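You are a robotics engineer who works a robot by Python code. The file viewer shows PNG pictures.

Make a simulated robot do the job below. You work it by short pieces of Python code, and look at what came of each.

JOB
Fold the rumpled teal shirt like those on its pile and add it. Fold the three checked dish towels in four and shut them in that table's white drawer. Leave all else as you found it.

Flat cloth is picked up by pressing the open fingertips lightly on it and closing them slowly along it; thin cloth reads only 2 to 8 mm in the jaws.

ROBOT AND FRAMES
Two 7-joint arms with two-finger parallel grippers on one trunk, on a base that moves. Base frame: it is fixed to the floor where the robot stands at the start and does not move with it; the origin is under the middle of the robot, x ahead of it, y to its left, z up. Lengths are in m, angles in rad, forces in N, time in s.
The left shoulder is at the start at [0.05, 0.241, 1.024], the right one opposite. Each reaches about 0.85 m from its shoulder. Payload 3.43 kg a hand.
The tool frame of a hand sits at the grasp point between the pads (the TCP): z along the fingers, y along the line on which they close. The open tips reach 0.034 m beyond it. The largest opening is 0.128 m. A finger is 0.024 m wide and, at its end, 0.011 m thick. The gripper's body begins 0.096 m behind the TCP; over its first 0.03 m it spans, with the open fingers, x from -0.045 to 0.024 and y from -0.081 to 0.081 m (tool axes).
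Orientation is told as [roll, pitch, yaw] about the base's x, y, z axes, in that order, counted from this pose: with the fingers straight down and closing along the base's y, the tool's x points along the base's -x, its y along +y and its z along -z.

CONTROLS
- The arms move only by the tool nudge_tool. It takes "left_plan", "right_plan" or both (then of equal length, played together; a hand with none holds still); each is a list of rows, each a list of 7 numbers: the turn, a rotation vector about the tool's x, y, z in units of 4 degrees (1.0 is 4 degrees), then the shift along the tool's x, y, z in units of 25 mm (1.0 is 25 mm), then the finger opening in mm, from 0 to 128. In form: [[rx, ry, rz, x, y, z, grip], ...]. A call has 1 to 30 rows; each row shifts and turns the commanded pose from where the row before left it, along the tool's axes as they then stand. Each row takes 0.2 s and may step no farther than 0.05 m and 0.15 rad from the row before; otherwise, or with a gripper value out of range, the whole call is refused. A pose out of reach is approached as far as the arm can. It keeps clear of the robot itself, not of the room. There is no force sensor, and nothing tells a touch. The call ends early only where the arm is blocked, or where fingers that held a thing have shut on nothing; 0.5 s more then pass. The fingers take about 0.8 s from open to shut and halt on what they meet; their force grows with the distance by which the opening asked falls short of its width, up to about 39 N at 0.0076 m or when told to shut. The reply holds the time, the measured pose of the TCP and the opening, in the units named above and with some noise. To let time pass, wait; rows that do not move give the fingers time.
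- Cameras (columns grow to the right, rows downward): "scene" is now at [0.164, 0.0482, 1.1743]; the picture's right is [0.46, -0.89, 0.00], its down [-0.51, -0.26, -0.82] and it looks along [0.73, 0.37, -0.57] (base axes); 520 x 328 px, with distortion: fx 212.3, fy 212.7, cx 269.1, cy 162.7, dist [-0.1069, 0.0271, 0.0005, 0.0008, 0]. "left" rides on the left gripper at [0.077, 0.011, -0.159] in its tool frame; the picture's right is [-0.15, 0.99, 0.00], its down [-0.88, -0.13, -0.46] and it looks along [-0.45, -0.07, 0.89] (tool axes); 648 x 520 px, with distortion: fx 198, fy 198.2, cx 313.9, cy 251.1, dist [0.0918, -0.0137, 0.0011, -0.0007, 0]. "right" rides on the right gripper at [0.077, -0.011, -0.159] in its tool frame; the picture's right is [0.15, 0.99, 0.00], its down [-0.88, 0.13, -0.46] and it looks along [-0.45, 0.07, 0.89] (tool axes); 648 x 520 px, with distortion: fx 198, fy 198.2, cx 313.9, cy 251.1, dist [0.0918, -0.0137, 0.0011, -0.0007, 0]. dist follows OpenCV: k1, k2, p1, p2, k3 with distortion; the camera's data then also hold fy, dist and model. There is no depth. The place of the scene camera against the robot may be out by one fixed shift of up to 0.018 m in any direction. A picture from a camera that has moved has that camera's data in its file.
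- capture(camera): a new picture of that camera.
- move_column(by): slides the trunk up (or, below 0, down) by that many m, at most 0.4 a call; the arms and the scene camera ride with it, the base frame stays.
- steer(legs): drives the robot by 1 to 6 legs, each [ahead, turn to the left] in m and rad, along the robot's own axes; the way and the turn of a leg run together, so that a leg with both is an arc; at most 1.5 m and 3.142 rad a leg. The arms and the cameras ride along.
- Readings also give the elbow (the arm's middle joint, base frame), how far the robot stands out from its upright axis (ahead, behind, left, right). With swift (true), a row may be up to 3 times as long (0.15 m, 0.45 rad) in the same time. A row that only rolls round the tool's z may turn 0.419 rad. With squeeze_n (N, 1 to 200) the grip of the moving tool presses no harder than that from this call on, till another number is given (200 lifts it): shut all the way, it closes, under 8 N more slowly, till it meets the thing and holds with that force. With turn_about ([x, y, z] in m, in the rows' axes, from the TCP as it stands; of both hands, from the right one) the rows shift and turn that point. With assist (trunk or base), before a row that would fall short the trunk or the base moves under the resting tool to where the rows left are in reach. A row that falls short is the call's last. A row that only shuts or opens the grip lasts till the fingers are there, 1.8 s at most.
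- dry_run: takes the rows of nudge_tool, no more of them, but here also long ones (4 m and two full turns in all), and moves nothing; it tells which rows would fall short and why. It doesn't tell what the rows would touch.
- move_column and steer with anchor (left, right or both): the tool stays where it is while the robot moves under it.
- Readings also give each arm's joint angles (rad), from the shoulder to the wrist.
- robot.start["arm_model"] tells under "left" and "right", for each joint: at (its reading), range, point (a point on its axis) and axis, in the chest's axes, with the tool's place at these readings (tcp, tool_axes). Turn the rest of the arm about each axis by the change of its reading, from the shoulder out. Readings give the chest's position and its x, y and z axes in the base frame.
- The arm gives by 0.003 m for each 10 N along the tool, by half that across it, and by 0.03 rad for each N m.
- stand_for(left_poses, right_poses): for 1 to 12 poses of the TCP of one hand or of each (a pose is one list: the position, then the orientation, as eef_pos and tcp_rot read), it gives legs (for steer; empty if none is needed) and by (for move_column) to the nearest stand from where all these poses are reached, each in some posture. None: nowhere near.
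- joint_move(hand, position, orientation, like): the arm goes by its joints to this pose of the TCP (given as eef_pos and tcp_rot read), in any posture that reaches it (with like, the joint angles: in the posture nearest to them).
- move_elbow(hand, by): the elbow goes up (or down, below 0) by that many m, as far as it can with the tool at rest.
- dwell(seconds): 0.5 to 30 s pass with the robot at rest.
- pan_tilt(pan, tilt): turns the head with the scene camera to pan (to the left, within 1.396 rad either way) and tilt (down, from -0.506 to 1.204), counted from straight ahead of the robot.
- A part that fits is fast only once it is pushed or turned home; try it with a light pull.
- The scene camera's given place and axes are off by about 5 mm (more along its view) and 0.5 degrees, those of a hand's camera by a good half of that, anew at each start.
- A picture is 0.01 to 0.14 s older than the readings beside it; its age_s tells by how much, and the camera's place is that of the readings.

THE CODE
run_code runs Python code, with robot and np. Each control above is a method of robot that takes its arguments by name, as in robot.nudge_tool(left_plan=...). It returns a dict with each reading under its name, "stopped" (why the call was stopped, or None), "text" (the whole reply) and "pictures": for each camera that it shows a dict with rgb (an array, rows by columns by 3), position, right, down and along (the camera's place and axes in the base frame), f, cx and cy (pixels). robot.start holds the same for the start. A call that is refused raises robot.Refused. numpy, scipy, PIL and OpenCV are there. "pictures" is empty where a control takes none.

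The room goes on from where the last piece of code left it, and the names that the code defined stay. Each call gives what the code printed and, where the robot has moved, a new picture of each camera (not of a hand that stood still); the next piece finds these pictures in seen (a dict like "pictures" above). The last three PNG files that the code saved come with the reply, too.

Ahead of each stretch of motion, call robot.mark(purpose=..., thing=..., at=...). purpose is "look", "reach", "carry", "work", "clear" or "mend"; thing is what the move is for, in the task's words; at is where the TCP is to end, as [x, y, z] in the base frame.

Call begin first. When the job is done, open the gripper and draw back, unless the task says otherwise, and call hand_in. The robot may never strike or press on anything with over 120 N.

Request:
begin()

```text
The code runs in /workdir/runs/start0.
time: 0.0
left_eef_pos: [0.3664, 0.5095, 0.9497]
left_tcp_rot: [0.002, 0.0, 0.002]
left_finger_gap: 0.1279
left_joint angles: [0.0, 1.948, 0.162, 1.642, 1.96, -1.695, 0.129]
left_elbow: [0.07, 0.528, 1.141]
right_eef_pos: [0.4328, 0.0804, 0.9765]
right_tcp_rot: [0.002, 0.0, 0.0]
right_finger_gap: 0.1279
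right_joint angles: [2.037, -0.082, -1.583, 1.148, -1.124, 1.709, -1.883]
right_elbow: [0.325, -0.196, 1.162]
trunk travel left (down, up): [-0.195, 0.206]
robot x, y, heading: [0.0028, 0.0016, -0.002]
stands out: [0.48, 0.28, 0.59, 0.3]
chest position: [-0.0, 0.0, 1.0242]
chest axes: [[1.0, 0.0, 0.0], [0.0, 1.0, 0.0], [0.0, 0.0, 1.0]]
head pan, tilt: [0.473, 0.611]
at 0 s; pictures: scene, right, left
```

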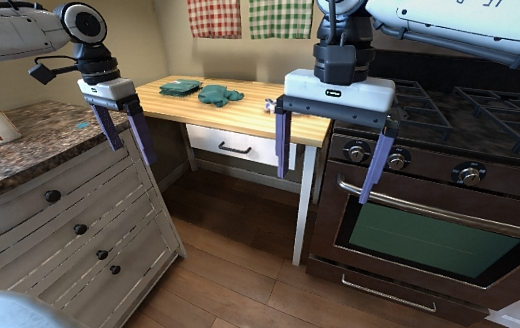

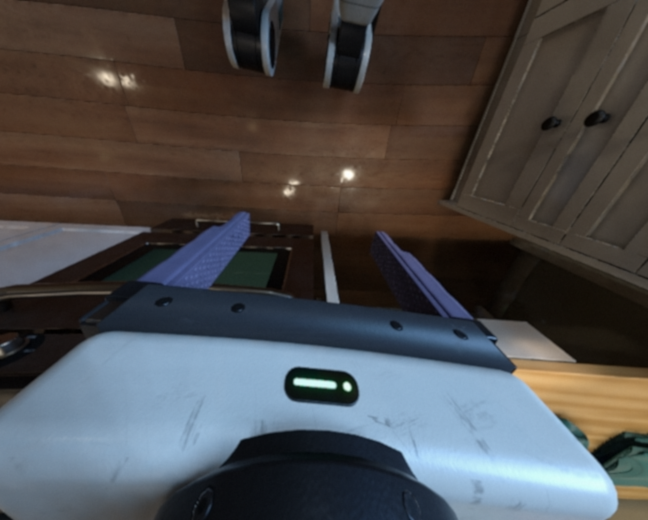

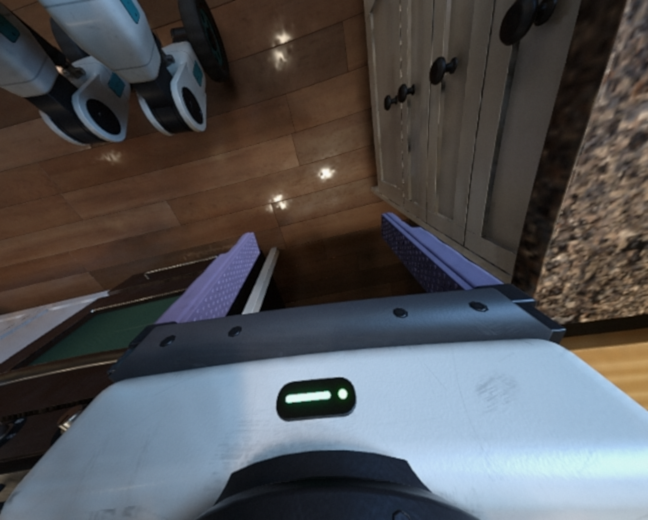

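```python
import numpy as np, cv2, json
from PIL import Image
s=robot.start
for k,v in s.items():
    if k=='pictures':
        for c,p in v.items():
            print(c,{kk:(vv if kk!='rgb' else vv.shape) for kk,vv in p.items()})
    else: print(k,v)
im=Image.fromarray(s['pictures']['scene']['rgb']).resize((1560,984),Image.LANCZOS); im.save('a.png')
```

```text
stopped None
text time: 0.0
left_eef_pos: [0.3664, 0.5095, 0.9497]
left_tcp_rot: [0.002, 0.0, 0.002]
left_finger_gap: 0.1279
left_joint angles: [0.0, 1.948, 0.162, 1.642, 1.96, -1.695, 0.129]
left_elbow: [0.07, 0.528, 1.141]
right_eef_pos: [0.4328, 0.0804, 0.9765]
right_tcp_rot: [0.002, 0.0, 0.0]
right_finger_gap: 0.1279
right_joint angles: [2.037, -0.082, -1.583, 1.148, -1.124, 1.709, -1.883]
right_elbow: [0.325, -0.196, 1.162]
trunk travel left (down, up): [-0.195, 0.206]
robot x, y, heading: [0.0028, 0.0016, -0.002]
stands out: [0.48, 0.28, 0.59, 0.3]
chest position: [-0.0, 0.0, 1.0242]
chest axes: [[1.0, 0.0, 0.0], [0.0, 1.0, 0.0], [0.0, 0.0, 1.0]]
head pan, tilt: [0.473, 0.611]
time 0.0
left_eef_pos [0.3664, 0.5095, 0.9497]
left_tcp_rot [0.002, 0.0, 0.002]
left_finger_gap 0.1279
left_joint angles [0.0, 1.948, 0.162, 1.642, 1.96, -1.695, 0.129]
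left_elbow [0.07, 0.528, 1.141]
right_eef_pos [0.4328, 0.0804, 0.9765]
right_tcp_rot [0.002, 0.0, 0.0]
right_finger_gap 0.1279
right_joint angles [2.037, -0.082, -1.583, 1.148, -1.124, 1.709, -1.883]
right_elbow [0.325, -0.196, 1.162]
trunk travel left (down, up) [-0.195, 0.206]
robot x, y, heading [0.0028, 0.0016, -0.002]
stands out [0.48, 0.28, 0.59, 0.3]
chest position [-0.0, 0.0, 1.0242]
chest axes [[1.0, 0.0, 0.0], [0.0, 1.0, 0.0], [0.0, 0.0, 1.0]]
head pan, tilt [0.473, 0.611]
scene {'position': array([0.164 , 0.0482, 1.1743]), 'right': array([ 0.4562, -0.8899,  0.    ]), 'down': array([-0.5105, -0.2617, -0.8191]), 'along': array([ 0.7289,  0.3737, -0.5737]), 'f': 212.3, 'cx': 269.1, 'cy': 162.7, 'fy': 212.7, 'dist': array([-0.1069,  0.0271,  0.0005,  0.0008,  0.    ]), 'model': 'radial', 'age_s': 0.087, 'rgb': (328, 520, 3)}
right {'position': array([0.3565, 0.0679, 1.135 ]), 'right': array([-1.470e-01,  9.891e-01,  8.000e-04]), 'down': array([0.8802, 0.1305, 0.4564]), 'along': array([ 0.4513,  0.0678, -0.8898]), 'f': 198.0, 'cx': 313.9, 'cy': 251.1, 'fy': 198.2, 'dist': array([ 0.0918, -0.0137,  0.0011, -0.0007,  0.    ]), 'model': 'radial', 'age_s': 0.098, 'rgb': (520, 648, 3)}
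left {'position': array([0.2897, 0.5207, 1.1088]), 'right': array([1.442e-01, 9.896e-01, 2.000e-04]), 'down': array([ 0.8811, -0.1286,  0.4552]), 'along': array([ 0.4504, -0.0654, -0.8904]), 'f': 198.0, 'cx': 313.9, 'cy': 251.1, 'fy': 198.2, 'dist': array([ 0.0918, -0.0137,  0.0011, -0.0007,  0.    ]), 'model': 'radial', 'age_s': 0.11, 'rgb': (520, 648, 3)}
arm_model {'left': {'at': [-0.00035, 1.94761, 0.16197, 1.64148, 1.96018, -1.69524, 0.12846], 'range': [[-1.15192, 2.96706], [-0.40143, 2.56563], [-2.56563, 2.56563], [0.03491, 2.51327], [-2.86234, 2.86234], [-2.00713, 2.00713], [-3.00197, 3.00197]], 'point': [[0.05, 0.1767, 0.0], [0.05, 0.2411, 0.0], [0.05, 0.3276, 0.0342], [0.0698, 0.5282, 0.1171], [0.1657, 0.5347, 0.1364], [0.3665, 0.5092, 0.1616], [0.3665, 0.5093, 0.1066]], 'axis': [[0.0, -1.0, 0.0], [1.0, 0.0, -0.0004], [-0.0001, -0.9298, -0.368], [0.1609, 0.3631, -0.9177], [-0.9845, 0.1249, -0.1232], [-0.1257, -0.9921, -0.001], [0.0007, -0.0011, 1.0]], 'slides': [False, False, False, False, False, False, False], 'tcp': [0.3664, 0.5095, -0.0744], 'tool_axes': [[-1.0, -0.0025, 0.0007], [-0.0025, 1.0, 0.0011], [-0.0007, 0.0011, -1.0]]}, 'right': {'at': [2.0368, -0.08133, -1.58371, 1.1486, -1.12329, 1.70903, -1.88356], 'range': [[-1.15192, 2.96706], [-0.40143, 2.56563], [-2.56563, 2.56563], [0.03491, 2.51327], [-2.86234, 2.86234], [-2.00713, 2.00713], [-3.00197, 3.00197]], 'point': [[0.05, -0.1768, 0.0], [0.05, -0.2412, 0.0], [0.1328, -0.2336, 0.0416], [0.3247, -0.196, 0.1379], [0.3707, -0.1122, 0.1598], [0.4327, 0.08, 0.1883], [0.4327, 0.0801, 0.1333]], 'axis': [[0.0, -1.0, 0.0], [0.4493, 0.0, -0.8934], [0.8904, 0.0813, 0.4478], [-0.4502, 0.013, 0.8928], [0.304, 0.9424, 0.1396], [-0.9517, 0.307, 0.0003], [0.0003, 0.0018, -1.0]], 'slides': [False, False, False, False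, False, False, False], 'tcp': [0.4327, 0.0804, -0.0477], 'tool_axes': [[-1.0, -0.0007, -0.0003], [-0.0007, 1.0, 0.0018], [0.0003, 0.0018, -1.0]]}}
at 0 s; pictures: a.png
```

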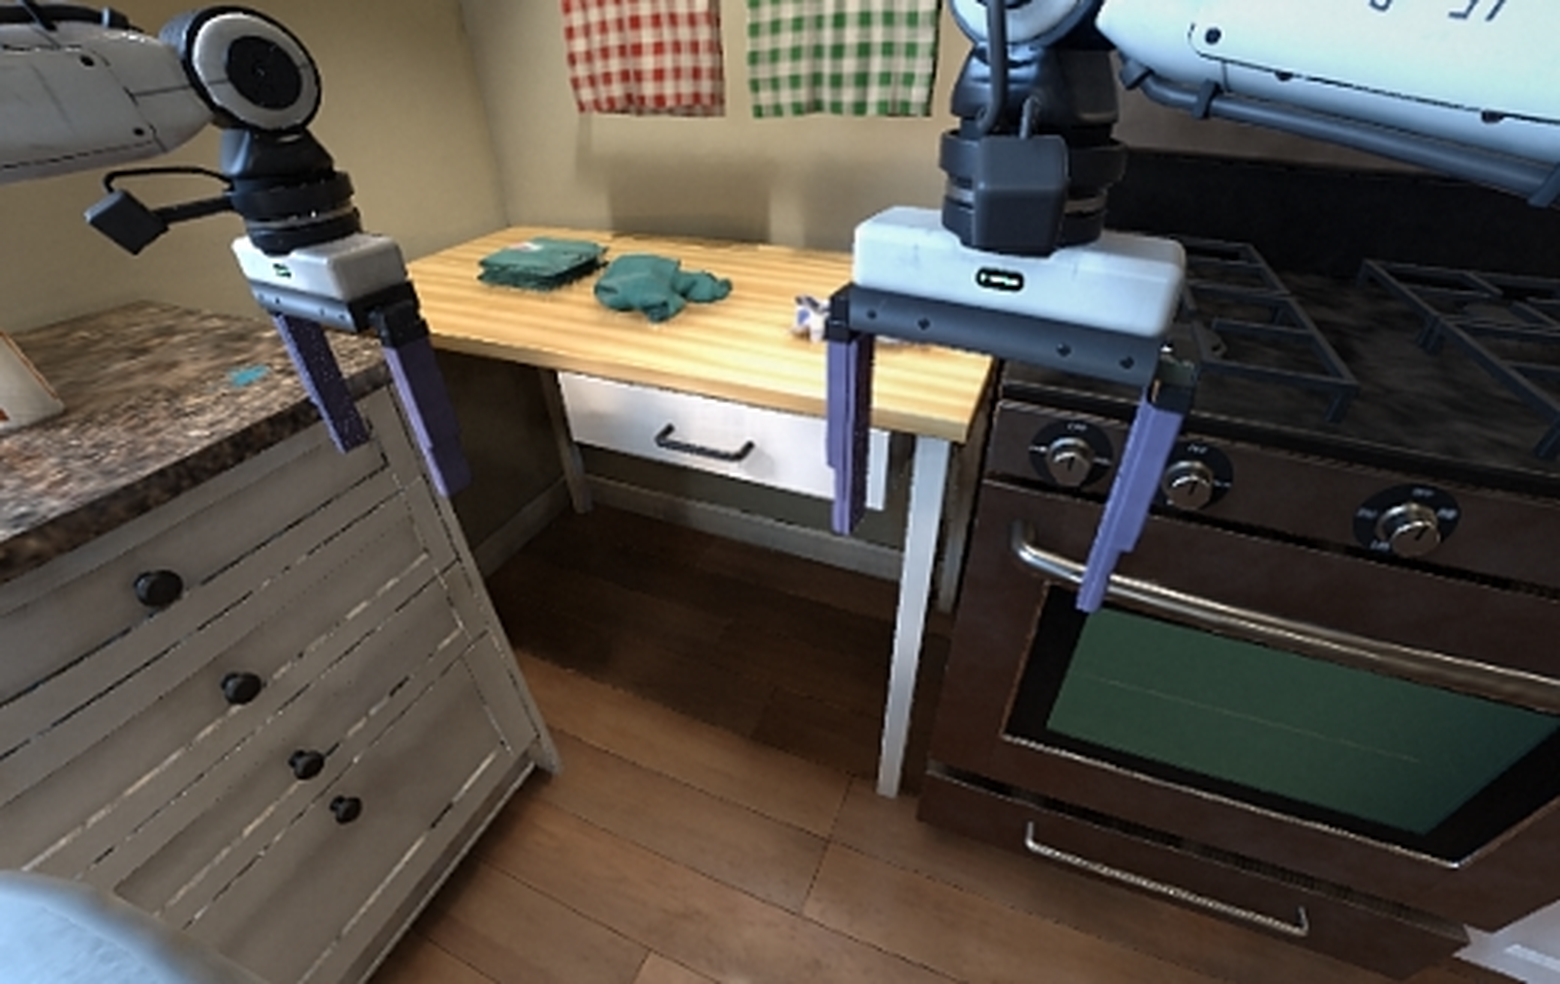

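```python
from scipy.spatial.transform import Rotation as Rot
def Kof(p): return np.array([[p['f'],0,p['cx']],[0,p['fy'],p['cy']],[0,0,1.]])
def Rof(p): return np.array([p['right'],p['down'],p['along']],float)
def ray(p,uv):
    uv=np.array(uv,float).reshape(-1,1,2)
    n=cv2.undistortPointsIter(uv,Kof(p),np.array(p['dist'],float),None,None,(3,100,1e-9)).reshape(-1,2)
    d=np.c_[n,np.ones(len(n))]@Rof(p)
    return d/np.linalg.norm(d,axis=1)[:,None]
def onplane(p,uv,val,ax=2):
    d=ray(p,uv); o=np.array(p['position'])
    t=(val-o[ax])/d[:,ax]
    return o+t[:,None]*d
def proj(p,P):
    P=np.array(P,float).reshape(-1,3)
    c=(P-p['position'])@Rof(p).T
    x=c[:,0]/c[:,2]; y=c[:,1]/c[:,2]
    k1,k2,p1,p2,k3=p['dist']; r2=x*x+y*y
    f=1+k1*r2+k2*r2*r2+k3*r2**3
    xd=x*f+2*p1*x*y+p2*(r2+2*x*x); yd=y*f+p1*(r2+2*y*y)+2*p2*x*y
    u=np.c_[p['f']*xd+p['cx'],p['fy']*yd+p['cy']]
    u[(c[:,2]<=0.01)|(r2>6)]=-1e4
    return u
def tri(obs):
    A=np.zeros((3,3));b=np.zeros(3)
    for p,uv in obs:
        d=ray(p,uv)[0];M=np.eye(3)-np.outer(d,d);A+=M;b+=M@p['position']
    X=np.linalg.solve(A,b)
    return X,[np.round(proj(p,X)[0]-uv,1) for p,uv in obs]
def show(p,name,box=None,sc=3,grid=True):
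    im=p['rgb']; H,W=im.shape[:2]
    if box is None: box=(0,0,W,H)
    x0,y0,x1,y1=box
    c=cv2.resize(im[y0:y1,x0:x1],None,fx=sc,fy=sc,interpolation=cv2.INTER_CUBIC).copy()
    if grid:
        st=10 if (x1-x0)<=160 else (20 if (x1-x0)<=340 else 50)
        for x in range((x0//st+1)*st,x1,st):
            X=int((x-x0+.5)*sc); cv2.line(c,(X,0),(X,8),(255,255,0),1); cv2.putText(c,str(x),(X-12,20),0,0.4,(255,255,0),1)
        for y in range((y0//st+1)*st,y1,st):
            Y=int((y-y0+.5)*sc); cv2.line(c,(0,Y),(8,Y),(255,255,0),1); cv2.putText(c,str(y),(10,Y+4),0,0.4,(255,255,0),1)
    Image.fromarray(c).save(name)
np.set_printoptions(precision=4,suppress=True,linewidth=160)
P0=s['pictures']
robot.mark(purpose='look',thing='checked dish towels',at=s['right_eef_pos'])
r=robot.pan_tilt(pan=0.55,tilt=0.1)
print(r['text']); print(r['pictures'].keys())
P1=robot.capture(camera='scene')['pictures']['scene']
show(P1,'a.png')
```

```text
time: 1.3
left_eef_pos: [0.3663, 0.5095, 0.9498]
left_tcp_rot: [0.002, 0.0, 0.002]
left_finger_gap: 0.1279
left_joint angles: [0.0, 1.948, 0.162, 1.642, 1.96, -1.695, 0.129]
left_elbow: [0.07, 0.528, 1.141]
right_eef_pos: [0.4327, 0.0804, 0.9765]
right_tcp_rot: [0.002, 0.0, 0.0]
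right_finger_gap: 0.1279
right_joint angles: [2.037, -0.082, -1.583, 1.148, -1.124, 1.709, -1.883]
right_elbow: [0.325, -0.196, 1.162]
trunk travel left (down, up): [-0.195, 0.206]
robot x, y, heading: [0.0028, 0.0016, -0.002]
stands out: [0.48, 0.28, 0.59, 0.3]
chest position: [-0.0, 0.0, 1.0242]
chest axes: [[1.0, 0.0, 0.0], [0.0, 1.0, 0.0], [0.0, 0.0, 1.0]]
head pan, tilt: [0.55, 0.101]
dict_keys([])
at 1 s; pictures: scene, a.png
```

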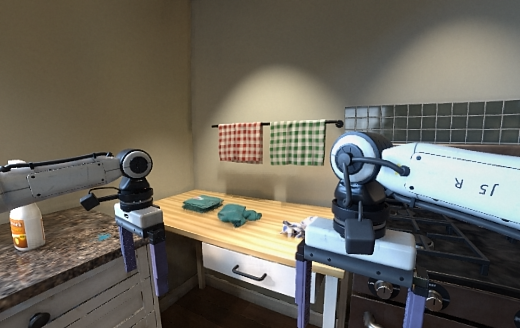

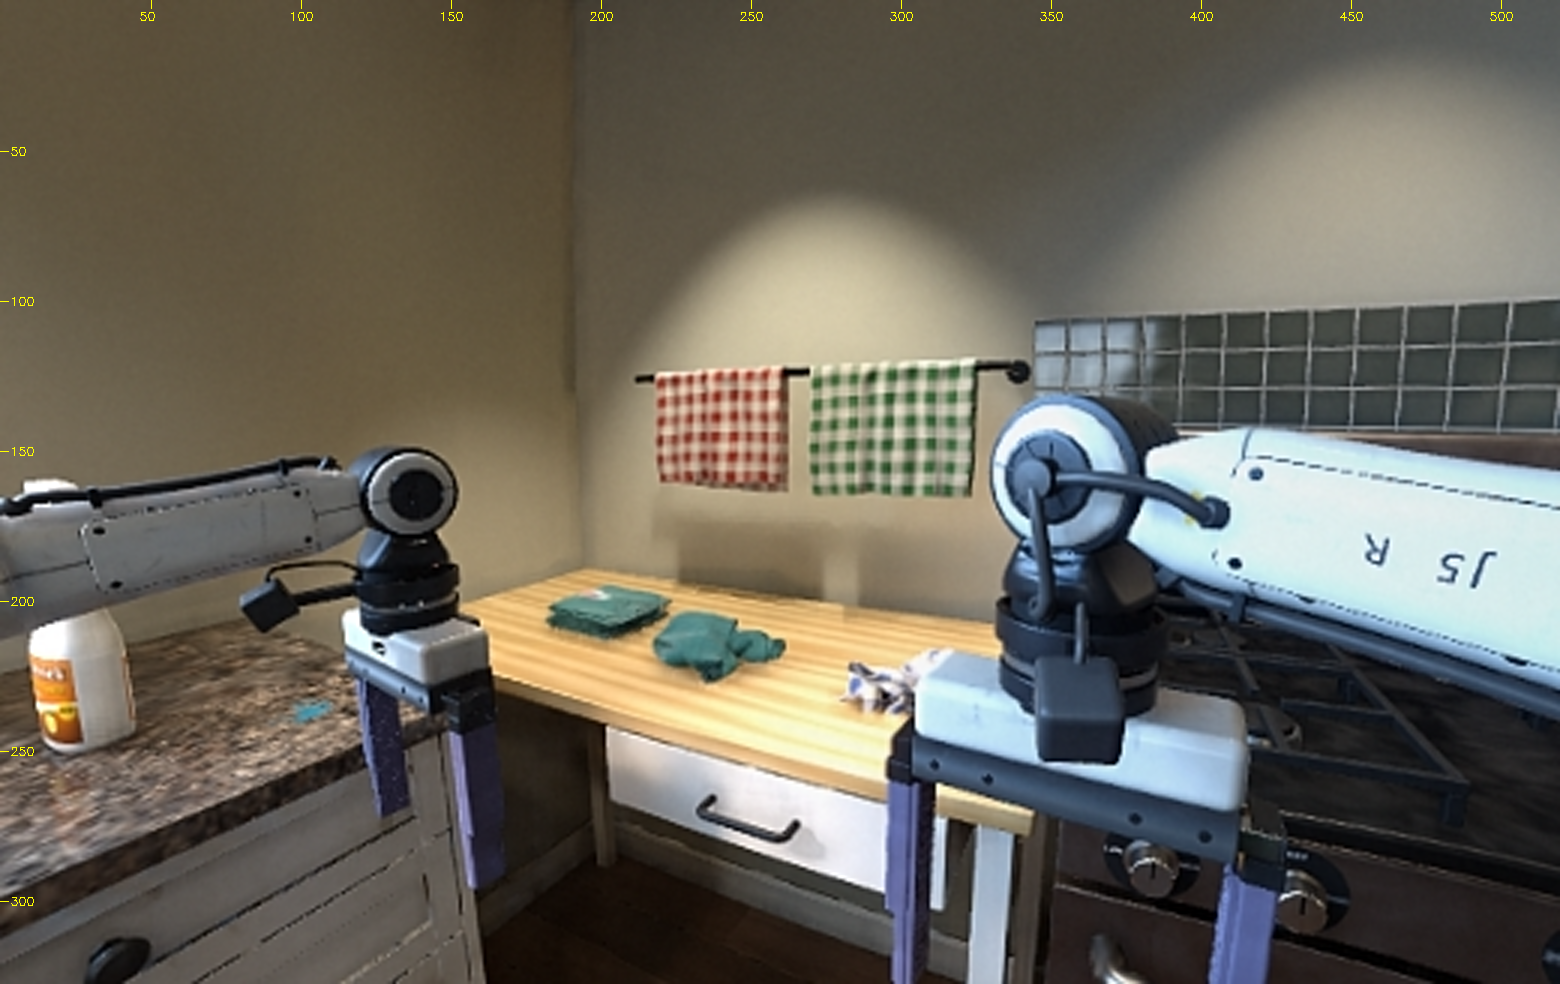

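```python
p=P0['scene']
def q(u,v,sc=3): return ((u+.5)/sc-.5,(v+.5)/sc-.5)
for n,uv in dict(leg=q(888,796),cab=q(557,773),cab2=q(365,984),legback=q(583,512),legbackR=q(945,612),stove=q(920,820),stove2=q(1420,975),wallbase=q(700,525),wallbase2=q(895,578),wallL=q(490,570)).items():
    print(n,onplane(p,uv,0))
for z in (0.72,0.75,0.78,0.8,0.85):
    print(z,'corner',onplane(p,q(966,425),z),'front2',onplane(p,q(420,333),z),'backL',onplane(p,q(510,228),z),'back',onplane(p,q(850,252),z))
print('hand R table front')
pr=P0['right']
for z in (0.72,0.75,0.78,0.8,0.85):
    print(z,onplane(pr,[(520,372),(640,378)],z))
print(tri([(p,q(966,425)),(P1,q(1033,810))]))
show(P0['right'],'a.png',sc=2)
show(P0['left'],'b.png',sc=2)
```

```text
leg [[0.8072 0.205  0.    ]]
cab [[0.5416 0.8102 0.    ]]
cab2 [[0.1095 0.8173 0.    ]]
legback [[1.2277 1.3784 0.    ]]
legbackR [[1.3315 0.2571 0.    ]]
stove [[0.7889 0.133  0.    ]]
stove2 [[ 0.8899 -0.6918  0.    ]]
wallbase [[1.3426 1.0158 0.    ]]
wallbase2 [[1.3922 0.416  0.    ]]
wallL [[0.9017 1.4247 0.    ]]
0.72 corner [[0.9919 0.2132 0.72  ]] front2 [[0.8742 1.3104 0.72  ]] backL [[1.633  1.9164 0.72  ]] back [[1.7987 0.7582 0.72  ]]
0.75 corner [[0.9372 0.2023 0.75  ]] front2 [[0.8273 1.2271 0.75  ]] backL [[1.536  1.7931 0.75  ]] back [[1.6908 0.7113 0.75  ]]
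0.78 corner [[0.8825 0.1914 0.78  ]] front2 [[0.7804 1.1437 0.78  ]] backL [[1.439  1.6697 0.78  ]] back [[1.5828 0.6644 0.78  ]]
0.8 corner [[0.8461 0.1842 0.8   ]] front2 [[0.7491 1.0882 0.8   ]] backL [[1.3743 1.5875 0.8   ]] back [[1.5109 0.6332 0.8   ]]
0.85 corner [[0.755 0.166 0.85 ]] front2 [[0.671  0.9492 0.85  ]] backL [[1.2126 1.3818 0.85  ]] back [[1.331 0.555 0.85 ]]
hand R table front
0.72 [[0.8809 0.7772 0.72  ]
 [0.8353 1.0966 0.72  ]]
0.75 [[0.843  0.7259 0.75  ]
 [0.8007 1.0222 0.75  ]]
0.78 [[0.8051 0.6746 0.78  ]
 [0.766  0.9479 0.78  ]]
0.8 [[0.7798 0.6404 0.8   ]
 [0.743  0.8983 0.8   ]]
0.85 [[0.7166 0.555  0.85  ]
 [0.6853 0.7744 0.85  ]]
(array([0.9193, 0.1968, 0.7606]), [array([ 0.5, -0.1]), array([-0.5,  0.1])])
at 1 s; pictures: a.png, b.png
```

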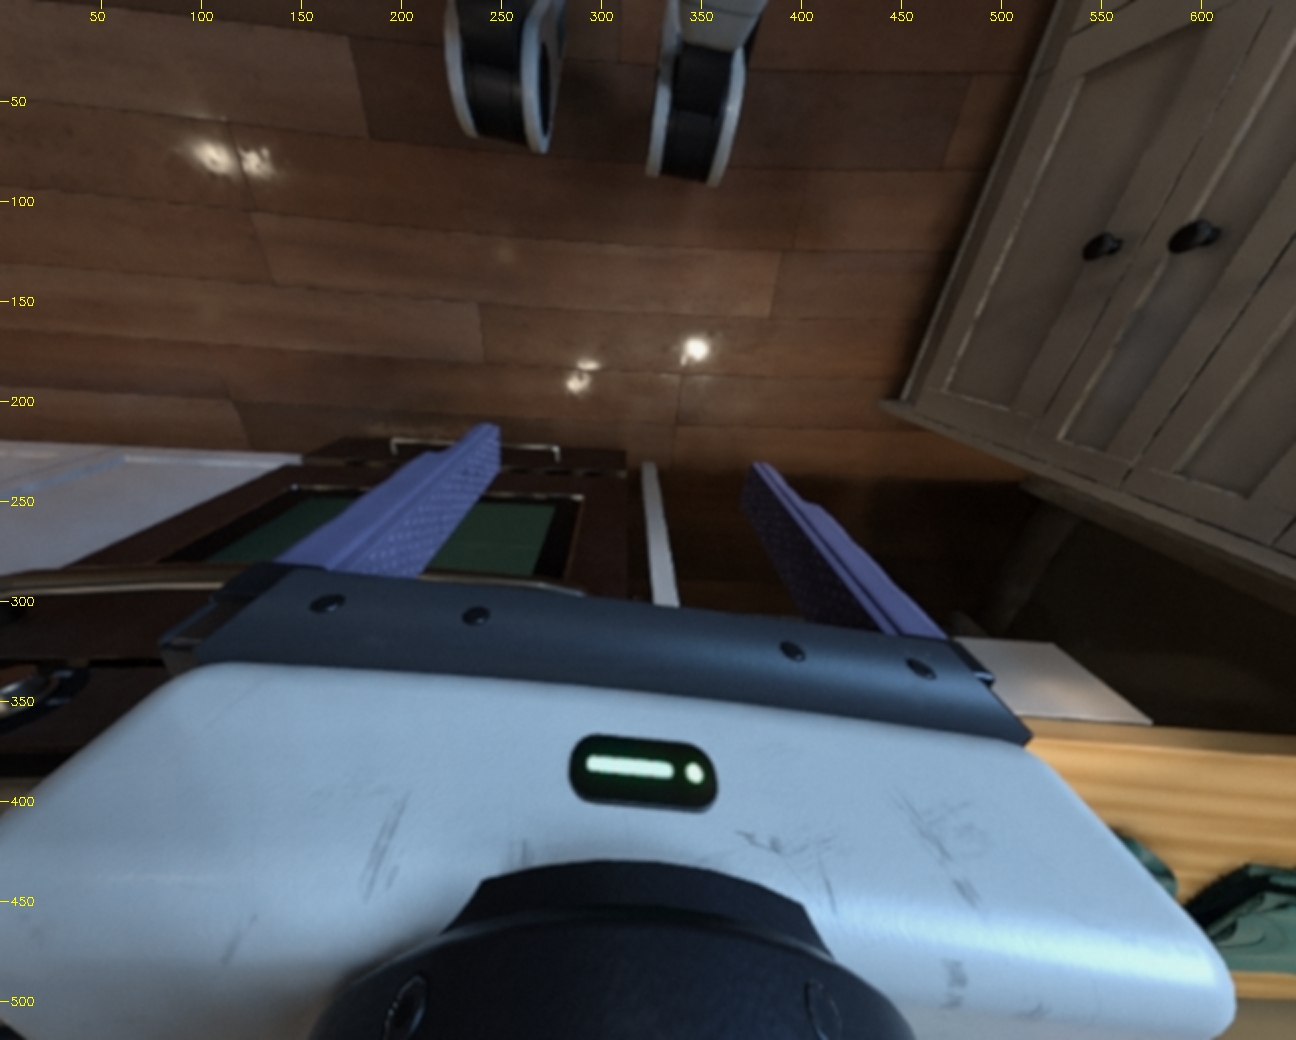

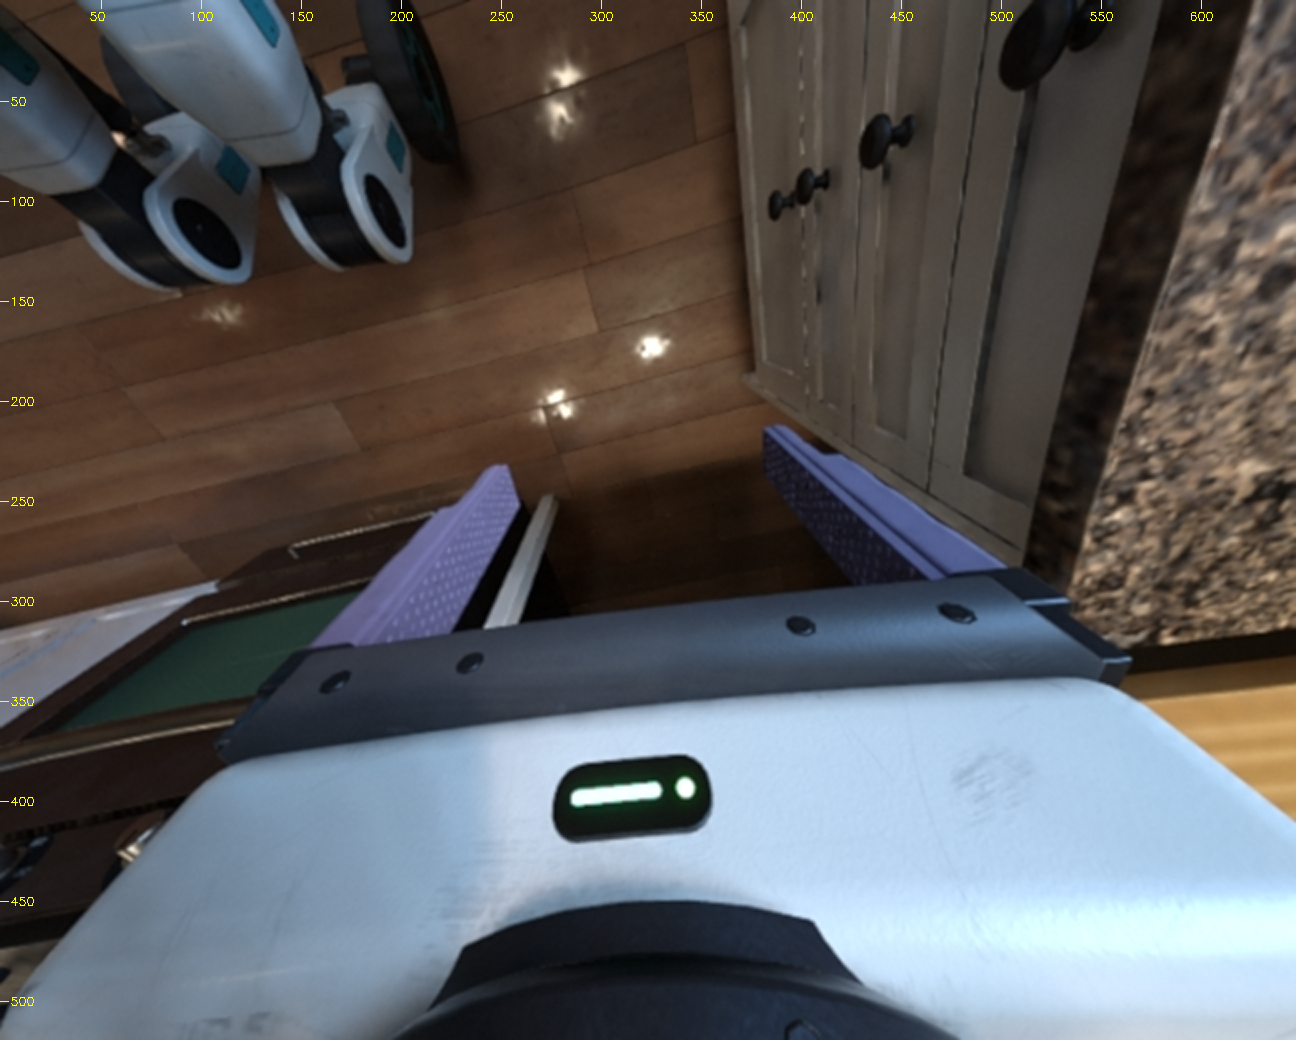

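```python
def ortho(p,z,xr,yr,res=0.002,name=None,step=0.1,T=None,grid=True):
    # picture: up = +x, left = +y ; T optional (ox,oy,theta) local frame
    xs=np.arange(xr[1],xr[0],-res); ys=np.arange(yr[1],yr[0],-res)
    X,Y=np.meshgrid(xs,ys,indexing='ij')
    Pw=np.c_[X.ravel(),Y.ravel(),np.full(X.size,z)]
    if T is not None:
        c,s_=np.cos(T[2]),np.sin(T[2])
        Pw=np.c_[T[0]+c*Pw[:,0]-s_*Pw[:,1],T[1]+s_*Pw[:,0]+c*Pw[:,1],Pw[:,2]]
    uv=proj(p,Pw).astype(np.float32).reshape(X.shape+(2,))
    im=cv2.remap(p['rgb'],uv[...,0],uv[...,1],cv2.INTER_CUBIC).copy()
    if grid:
        ov=im.copy()
        for x in np.arange(np.ceil(xr[0]/step)*step,xr[1],step):
            r_=int(round((xr[1]-x)/res)); cv2.line(ov,(0,r_),(im.shape[1],r_),(0,255,255),1)
        for y in np.arange(np.ceil(yr[0]/step)*step,yr[1],step):
            c_=int(round((yr[1]-y)/res)); cv2.line(ov,(c_,0),(c_,im.shape[0]),(0,255,255),1)
        im=cv2.addWeighted(ov,0.3,im,0.7,0)
        for x in np.arange(np.ceil(xr[0]/step)*step,xr[1],step):
            r_=int(round((xr[1]-x)/res)); cv2.putText(im,'%.2f'%x,(2,r_-2),0,0.4,(255,0,255),1)
        for y in np.arange(np.ceil(yr[0]/step)*step,yr[1],step):
            c_=int(round((yr[1]-y)/res)); cv2.putText(im,'%.2f'%y,(c_+2,12),0,0.4,(255,0,255),1)
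    if name: Image.fromarray(im).save(name)
    return im
ortho(P0['scene'],0.83,(0.1,1.6),(-0.3,1.6),name='a.png')
ortho(P0['left'],0.0,(-0.4,1.2),(-0.6,1.2),name='b.png')
ortho(P0['right'],0.0,(-0.4,1.2),(-0.6,1.2),name='c.png')
print('cab corner',tri([(P0['scene'],q(557,773)),(P0['left'],(372,189)),(P0['right'],(441,202))]))
print('leg',tri([(P0['scene'],q(888,796)),(P0['left'],(274,247)),(P0['right'],(324,231))]))
print('knob2',tri([(P0['scene'],q(238,688)),(P0['left'],(437,70))]))
print('knob1',tri([(P0['scene'],q(155,588)),(P0['left'],(515,22))]))
```

```text
cab corner (array([0.5252, 0.792 , 0.0265]), [array([-0.8,  1.1]), array([-0.4,  1. ]), array([0.3, 0.6])])
leg (array([0.7854, 0.1994, 0.017 ]), [array([-0.3,  2.1]), array([-0.4,  1. ]), array([0.8, 1. ])])
knob2 (array([0.2226, 0.726 , 0.6775]), [array([-2.2,  0.6]), array([-2.2,  4.7])])
knob1 (array([0.2229, 0.7261, 0.8157]), [array([-2.2,  0.2]), array([-4.4,  6.8])])
at 1 s; pictures: a.png, b.png, c.png
```

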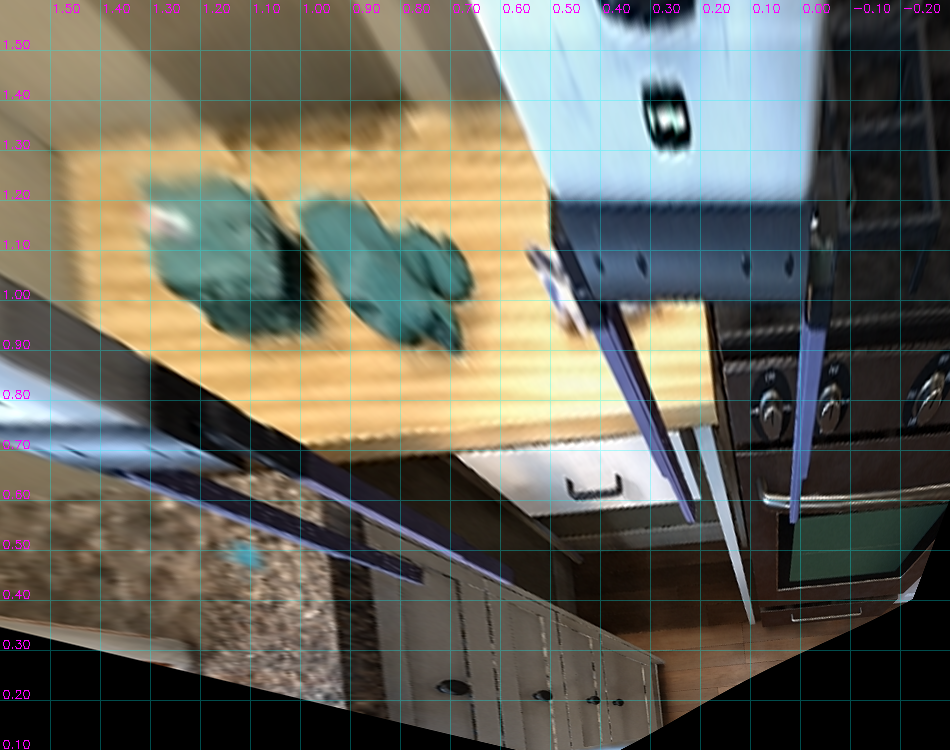

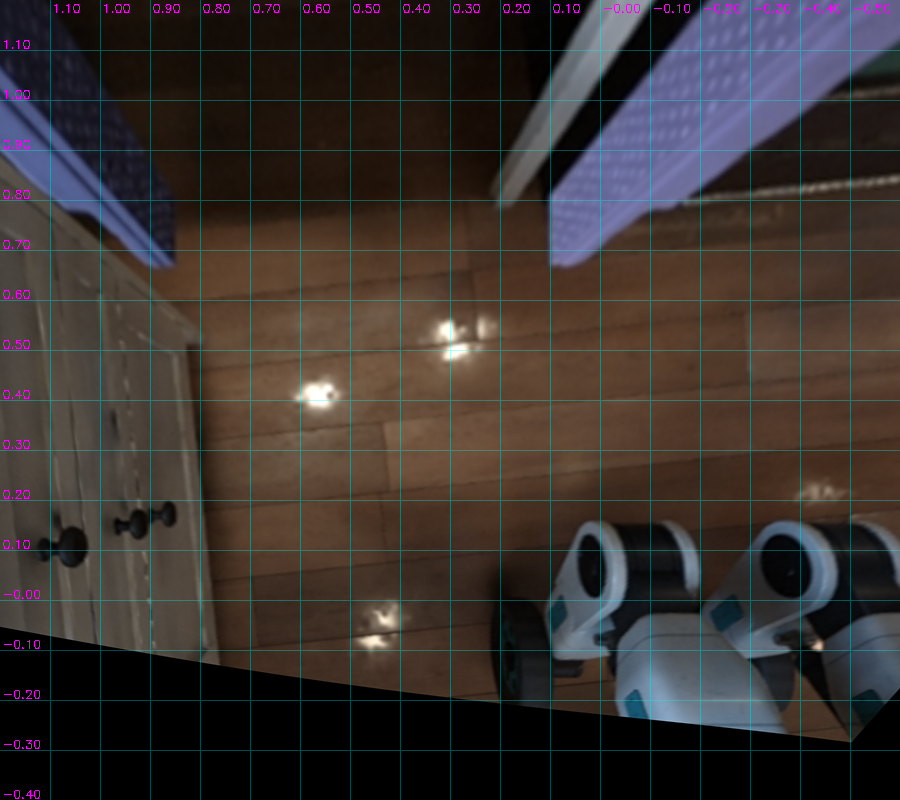

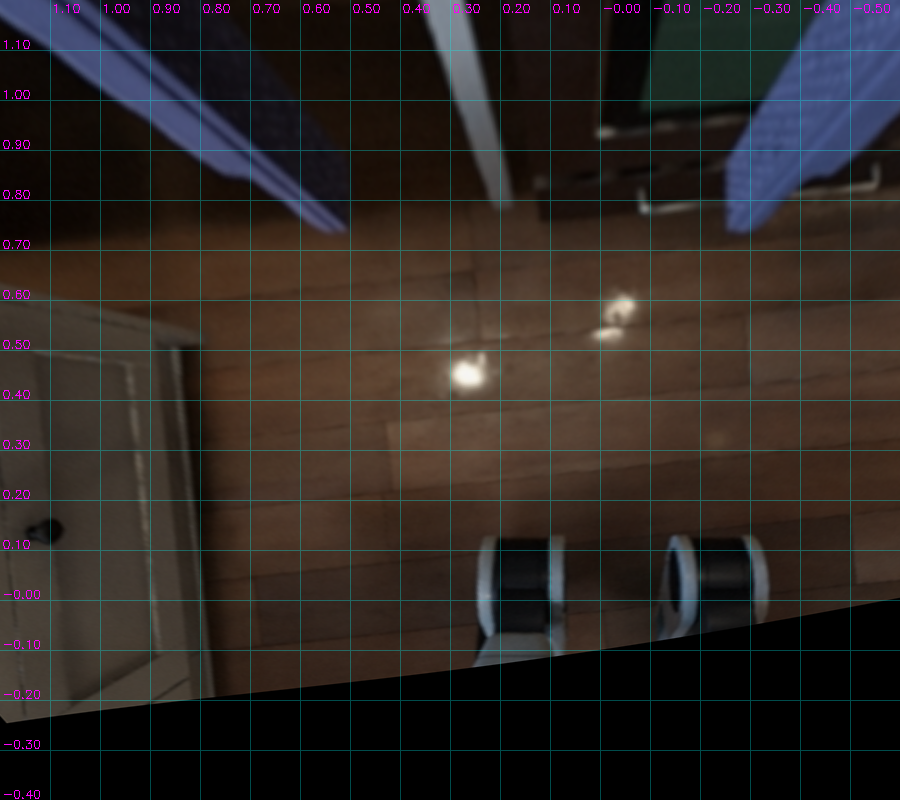

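```python
for z in (0.86,0.88,0.9,0.92):
    print(z,'L',onplane(P0['left'],[(622,2),(575,165),(537,288)],z)[:,:2].ravel(),'S',onplane(P0['scene'],[q(0,548),q(200,455),q(385,365)],z)[:,:2].ravel(), 'end',onplane(P0['left'],[(570,322),(645,315)],z)[:,:2].ravel(),onplane(P0['scene'],[q(150,303),q(270,328)],z)[:,:2].ravel())
print('bottle',onplane(P1,q(95,748),0.9),onplane(P1,q(133,725),0.9))
TH=0.085
def uv_(P):
    P=np.atleast_2d(P);c,s_=np.cos(TH),np.sin(TH)
    return np.c_[c*P[:,0]+s_*P[:,1],-s_*P[:,0]+c*P[:,1],P[:,2]]
def onU(p,uv,u0):
    n=np.array([np.cos(TH),np.sin(TH),0]);d=ray(p,uv);o=p['position']
    t=(u0-o@n)/(d@n);return o+t[:,None]*d
print('rail',uv_(onU(P1,[q(637,380),q(657,378),q(785,372),q(812,370),q(975,364),q(1018,371),q(660,482),q(787,490),q(812,495),q(970,495)],1.34)))
print('drawer',uv_(onU(P0['scene'],[q(560,373),q(572,441),q(890,432),q(884,508),q(660,440),q(748,455)],0.81)))
print(uv_(onplane(P0['scene'],[q(966,425),q(420,333),q(510,228),q(850,252)],0.83)))
bt=onU(P1,[q(50,482)],uv_(onplane(P1,q(85,735),0.9))[0,0]);print(uv_(bt))
```

```text
0.86 L [0.2322 0.7747 0.3538 0.7915 0.5196 0.8091] S [0.177  0.8197 0.3325 0.8382 0.5623 0.8623] end [0.592  0.873  0.5872 0.9638] [0.5423 1.5608 0.5696 1.1828]
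0.88 L [0.2369 0.7543 0.3486 0.7697 0.5011 0.786 ] S [0.1762 0.7706 0.3218 0.788  0.5369 0.8105] end [0.5677 0.8447 0.5633 0.9281] [0.5182 1.4646 0.5438 1.1106]
0.9 L [0.2415 0.7339 0.3435 0.748  0.4826 0.7628] S [0.1753 0.7215 0.3111 0.7377 0.5116 0.7587] end [0.5434 0.8164 0.5394 0.8925] [0.4942 1.3683 0.518  1.0384]
0.92 L [0.2461 0.7134 0.3383 0.7262 0.4641 0.7396] S [0.1745 0.6724 0.3004 0.6874 0.4862 0.7069] end [0.5191 0.788  0.5155 0.8569] [0.4701 1.2721 0.4922 0.9662]
bottle [[0.2597 0.9993 0.9   ]] [[0.2939 1.0377 0.9   ]]
rail [[1.34   1.0841 1.3371]
 [1.34   1.0231 1.3393]
 [1.34   0.6841 1.3391]
 [1.34   0.6217 1.3408]
 [1.34   0.293  1.3408]
 [1.34   0.2166 1.3262]
 [1.34   1.0199 1.0973]
 [1.34   0.6801 1.0941]
 [1.34   0.6215 1.0865]
 [1.34   0.2972 1.1026]]
drawer [[0.81   0.689  0.7906]
 [0.81   0.6966 0.6737]
 [0.81   0.1928 0.7981]
 [0.81   0.1923 0.6863]
 [0.81   0.5265 0.7128]
 [0.81   0.385  0.7207]]
[[0.8033 0.1055 0.83  ]
 [0.785  0.9416 0.83  ]
 [1.397  1.3504 0.83  ]
 [1.4476 0.4651 0.83  ]]
[[0.3472 1.0277 1.1787]]
at 1 s; pictures: none, as the robot has not moved
```

```python
TH=0.10
R0=np.diag([-1.,1,-1])
def rpy2R(rpy): return Rot.from_euler('xyz',rpy).as_matrix()@R0
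def R2rpy(R): return Rot.from_matrix(R@R0.T).as_euler('xyz')
def Rz(a): return Rot.from_rotvec([0,0,a]).as_matrix()
def Ry(a): return Rot.from_rotvec([0,a,0]).as_matrix()
def Rx(a): return Rot.from_rotvec([a,0,0]).as_matrix()
AM=s['arm_model']
def fk(h,qq):
    m=AM[h];R=np.eye(3);t=np.zeros(3);pts=[];axs=[]
    for i in range(7):
        a=np.array(m['axis'][i]);a=a/np.linalg.norm(a);p_=np.array(m['point'][i])
        pts.append(R@p_+t);axs.append(R@a)
        Ri=Rot.from_rotvec(a*(qq[i]-m['at'][i])).as_matrix()
        t=t+R@(p_-Ri@p_);R=R@Ri
    return R@np.array(m['tcp'])+t,R@np.array(m['tool_axes']).T,np.array(pts),np.array(axs)
LAST=r
CMD={}
def sync(r,hands=('left','right')):
    for h in hands:
        g=CMD[h][2] if h in CMD else 128.
        CMD[h]=(np.array(r[h+'_eef_pos']),rpy2R(r[h+'_tcp_rot']),g)
sync(r)
def rows_of(h,poses):
    p,R,g=CMD[h];out=[]
    for p2,R2,g2 in poses:
        out.append(list(Rot.from_matrix(R.T@R2).as_rotvec()/np.radians(4))+list(R.T@(p2-p)/0.025)+[float(np.clip(g2,0,128))])
        p,R=p2,R2
    return [[float(x) for x in r_] for r_ in out]
def lin(a,b,n):
    rv=Rot.from_matrix(a[1].T@b[1]).as_rotvec()
    return [(a[0]+(b[0]-a[0])*k/n,a[1]@Rot.from_rotvec(rv*k/n).as_matrix(),a[2]+(b[2]-a[2])*k/n) for k in range(1,n+1)]
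def nneed(a,b,v=0.045,w=0.14):
    return max(1,int(np.ceil(np.linalg.norm(b[0]-a[0])/v)),int(np.ceil(Rot.from_matrix(a[1].T@b[1]).magnitude()/w)))
def path(L=None,R=None,v=0.045,w=0.14):
    # waypoints (pos,Rmat,grip) for one or both hands, same count; v may be a list per segment
    W={h:x for h,x in (('left',L),('right',R)) if x is not None}
    cur={h:CMD[h] for h in W};out={h:[] for h in W}
    for i in range(len(next(iter(W.values())))):
        vi=v[i] if hasattr(v,'__len__') else v
        nx={h:(cur[h] if W[h][i] is None else (np.array(W[h][i][0],float),W[h][i][1],float(W[h][i][2]))) for h in W}
        n=max(nneed(cur[h],nx[h],vi,w) for h in W)
        for h in W: out[h]+=lin(cur[h],nx[h],n);cur[h]=nx[h]
    return out
def dry(pl):
    n=len(next(iter(pl.values())))
    if n>30:
        idx=np.unique(np.round(np.linspace(0,n-1,30)).astype(int));pl={h:[x[i] for i in idx] for h,x in pl.items()}
    r_=robot.dry_run(**{h+'_plan':rows_of(h,x) for h,x in pl.items()})
    print('DRY',n,r_['text']);return r_
for h in ('left','right'):
    print(fk(h,r[h+'_joint angles'])[:2])
pl=path(L=[([0.33,0.30,0.93],R0,128)],R=[([0.33,-0.30,0.93],R0,128)])
d=dry(pl)
```

```text
(array([ 0.3664,  0.5094, -0.0742]), array([[-1.    , -0.0026, -0.0002],
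       [-0.0026,  1.    ,  0.0017],
       [ 0.0002,  0.0017, -1.    ]]))
(array([ 0.4327,  0.0807, -0.0475]), array([[-1.    , -0.0004,  0.0011],
       [-0.0004,  1.    ,  0.0022],
       [-0.0011,  0.0022, -1.    ]]))
DRY 9 every row is in reach
at 1 s; pictures: scene
```

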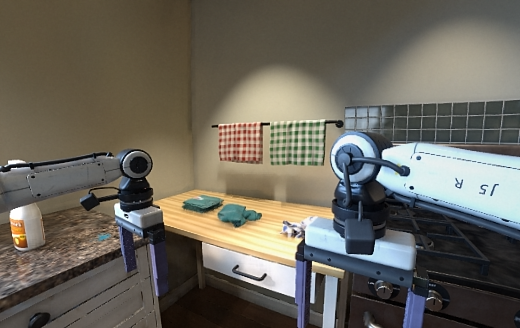

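```python
def brief(r):
    print('t',r['time'],'stopped',r['stopped'],'base',r['robot x, y, heading'],'chest z',r['chest position'][2],'out',r['stands out'])
    for h in ('left','right'):
        p=np.array(r[h+'_eef_pos']);R=rpy2R(r[h+'_tcp_rot'])
        print(' ',h,p,np.array(r[h+'_tcp_rot']),'gap',r[h+'_finger_gap'],'err mm',np.round((p-CMD[h][0])*1000,1),'%.3f'%Rot.from_matrix(R.T@CMD[h][1]).magnitude(),'q',r[h+'_joint angles'],'el',r[h+'_elbow'])
def play(pl,quiet=False,**kw):
    global LAST
    n=len(next(iter(pl.values())));i=0
    while i<n:
        part={h:x[i:i+30] for h,x in pl.items()}
        r_=robot.nudge_tool(**{h+'_plan':rows_of(h,x) for h,x in part.items()},**kw)
        for h in part: CMD[h]=part[h][-1]
        LAST=r_;i+=30
        if r_['stopped']:
            print('STOPPED',r_['text']);brief(r_);sync(r_,list(part));return r_
    if not quiet: brief(r_)
    return r_
robot.mark(purpose='reach',thing='rumpled teal shirt',at=[0.33,0.30,1.02])
r=robot.move_column(by=0.19);sync(r);brief(r)
pl=path(L=[([0.28,0.33,1.02],R0,128)],R=[([0.28,-0.33,1.02],R0,128)])
d=dry(pl)
if 'every row' in d['text']:
    r=play(pl);print(r['text'])
```

```text
t 4.2 stopped None base [0.0028, 0.0016, -0.002] chest z 1.2143 out [0.48, 0.28, 0.59, 0.3]
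  left [0.3663 0.5093 1.1391] [0.002 0.    0.004] gap 0.1279 err mm [0. 0. 0.] 0.000 q [0.002, 1.946, 0.161, 1.644, 1.958, -1.695, 0.131] el [0.07, 0.528, 1.331]
  right [0.4327 0.0804 1.1659] [0.002 0.    0.   ] gap 0.1279 err mm [0. 0. 0.] 0.000 q [2.035, -0.08, -1.583, 1.15, -1.126, 1.709, -1.881] el [0.325, -0.196, 1.352]
DRY 11 every row is in reach
t 7.0 stopped None base [0.0028, 0.0017, -0.002] chest z 1.2142 out [0.33, 0.28, 0.61, 0.61]
  left [0.279  0.3301 1.0207] [0.002 0.    0.004] gap 0.1279 err mm [-1.   0.1  0.7] 0.004 q [0.012, 1.798, 0.082, 2.435, 1.789, -1.461, 0.862] el [0.069, 0.543, 1.286]
  right [ 0.2797 -0.33    1.0203] [0.002 0.    0.002] gap 0.1279 err mm [-0.3  0.   0.3] 0.003 q [1.895, 1.545, -1.716, 2.431, -1.428, 1.679, -2.25] el [0.077, -0.55, 1.22]
time: 7.0
left_eef_pos: [0.279, 0.3301, 1.0207]
left_tcp_rot: [0.002, 0.0, 0.004]
left_finger_gap: 0.1279
left_joint angles: [0.012, 1.798, 0.082, 2.435, 1.789, -1.461, 0.862]
left_elbow: [0.069, 0.543, 1.286]
right_eef_pos: [0.2797, -0.33, 1.0203]
right_tcp_rot: [0.002, 0.0, 0.002]
right_finger_gap: 0.1279
right_joint angles: [1.895, 1.545, -1.716, 2.431, -1.428, 1.679, -2.25]
right_elbow: [0.077, -0.55, 1.22]
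left joints allow a turn about the tool's z of: [3.84, -2.443]
right joints allow a turn about the tool's z of: [5.236, -0.698]
trunk travel left (down, up): [-0.385, 0.016]
robot x, y, heading: [0.0028, 0.0017, -0.002]
stands out: [0.33, 0.28, 0.61, 0.61]
chest position: [0.0002, 0.0003, 1.2142]
chest axes: [[1.0, 0.0001, -0.0002], [-0.0001, 1.0, -0.0003], [0.0002, 0.0003, 1.0]]
head pan, tilt: [0.55, 0.101]
at 7 s; pictures: scene, right, left
```

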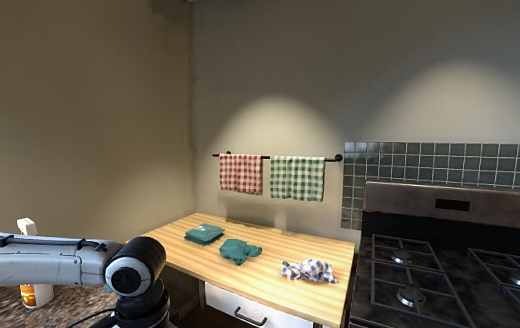

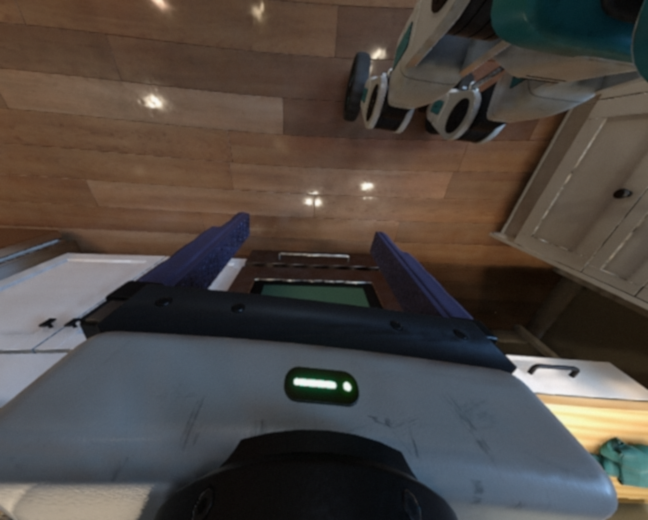

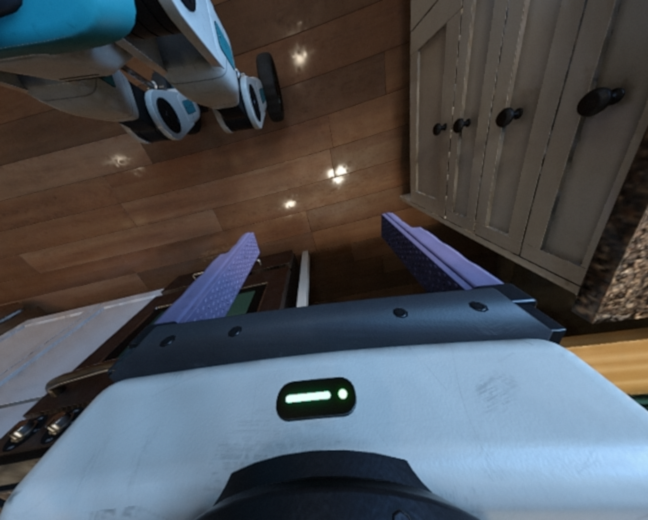

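```python
P2=dict(seen)
show(P2['scene'],'a.png',sc=3)
show(P2['left'],'b.png',box=(0,0,330,200),sc=4)
show(P2['right'],'c.png',box=(320,0,648,200),sc=4)
```

```text
at 7 s; pictures: a.png, b.png, c.png
```

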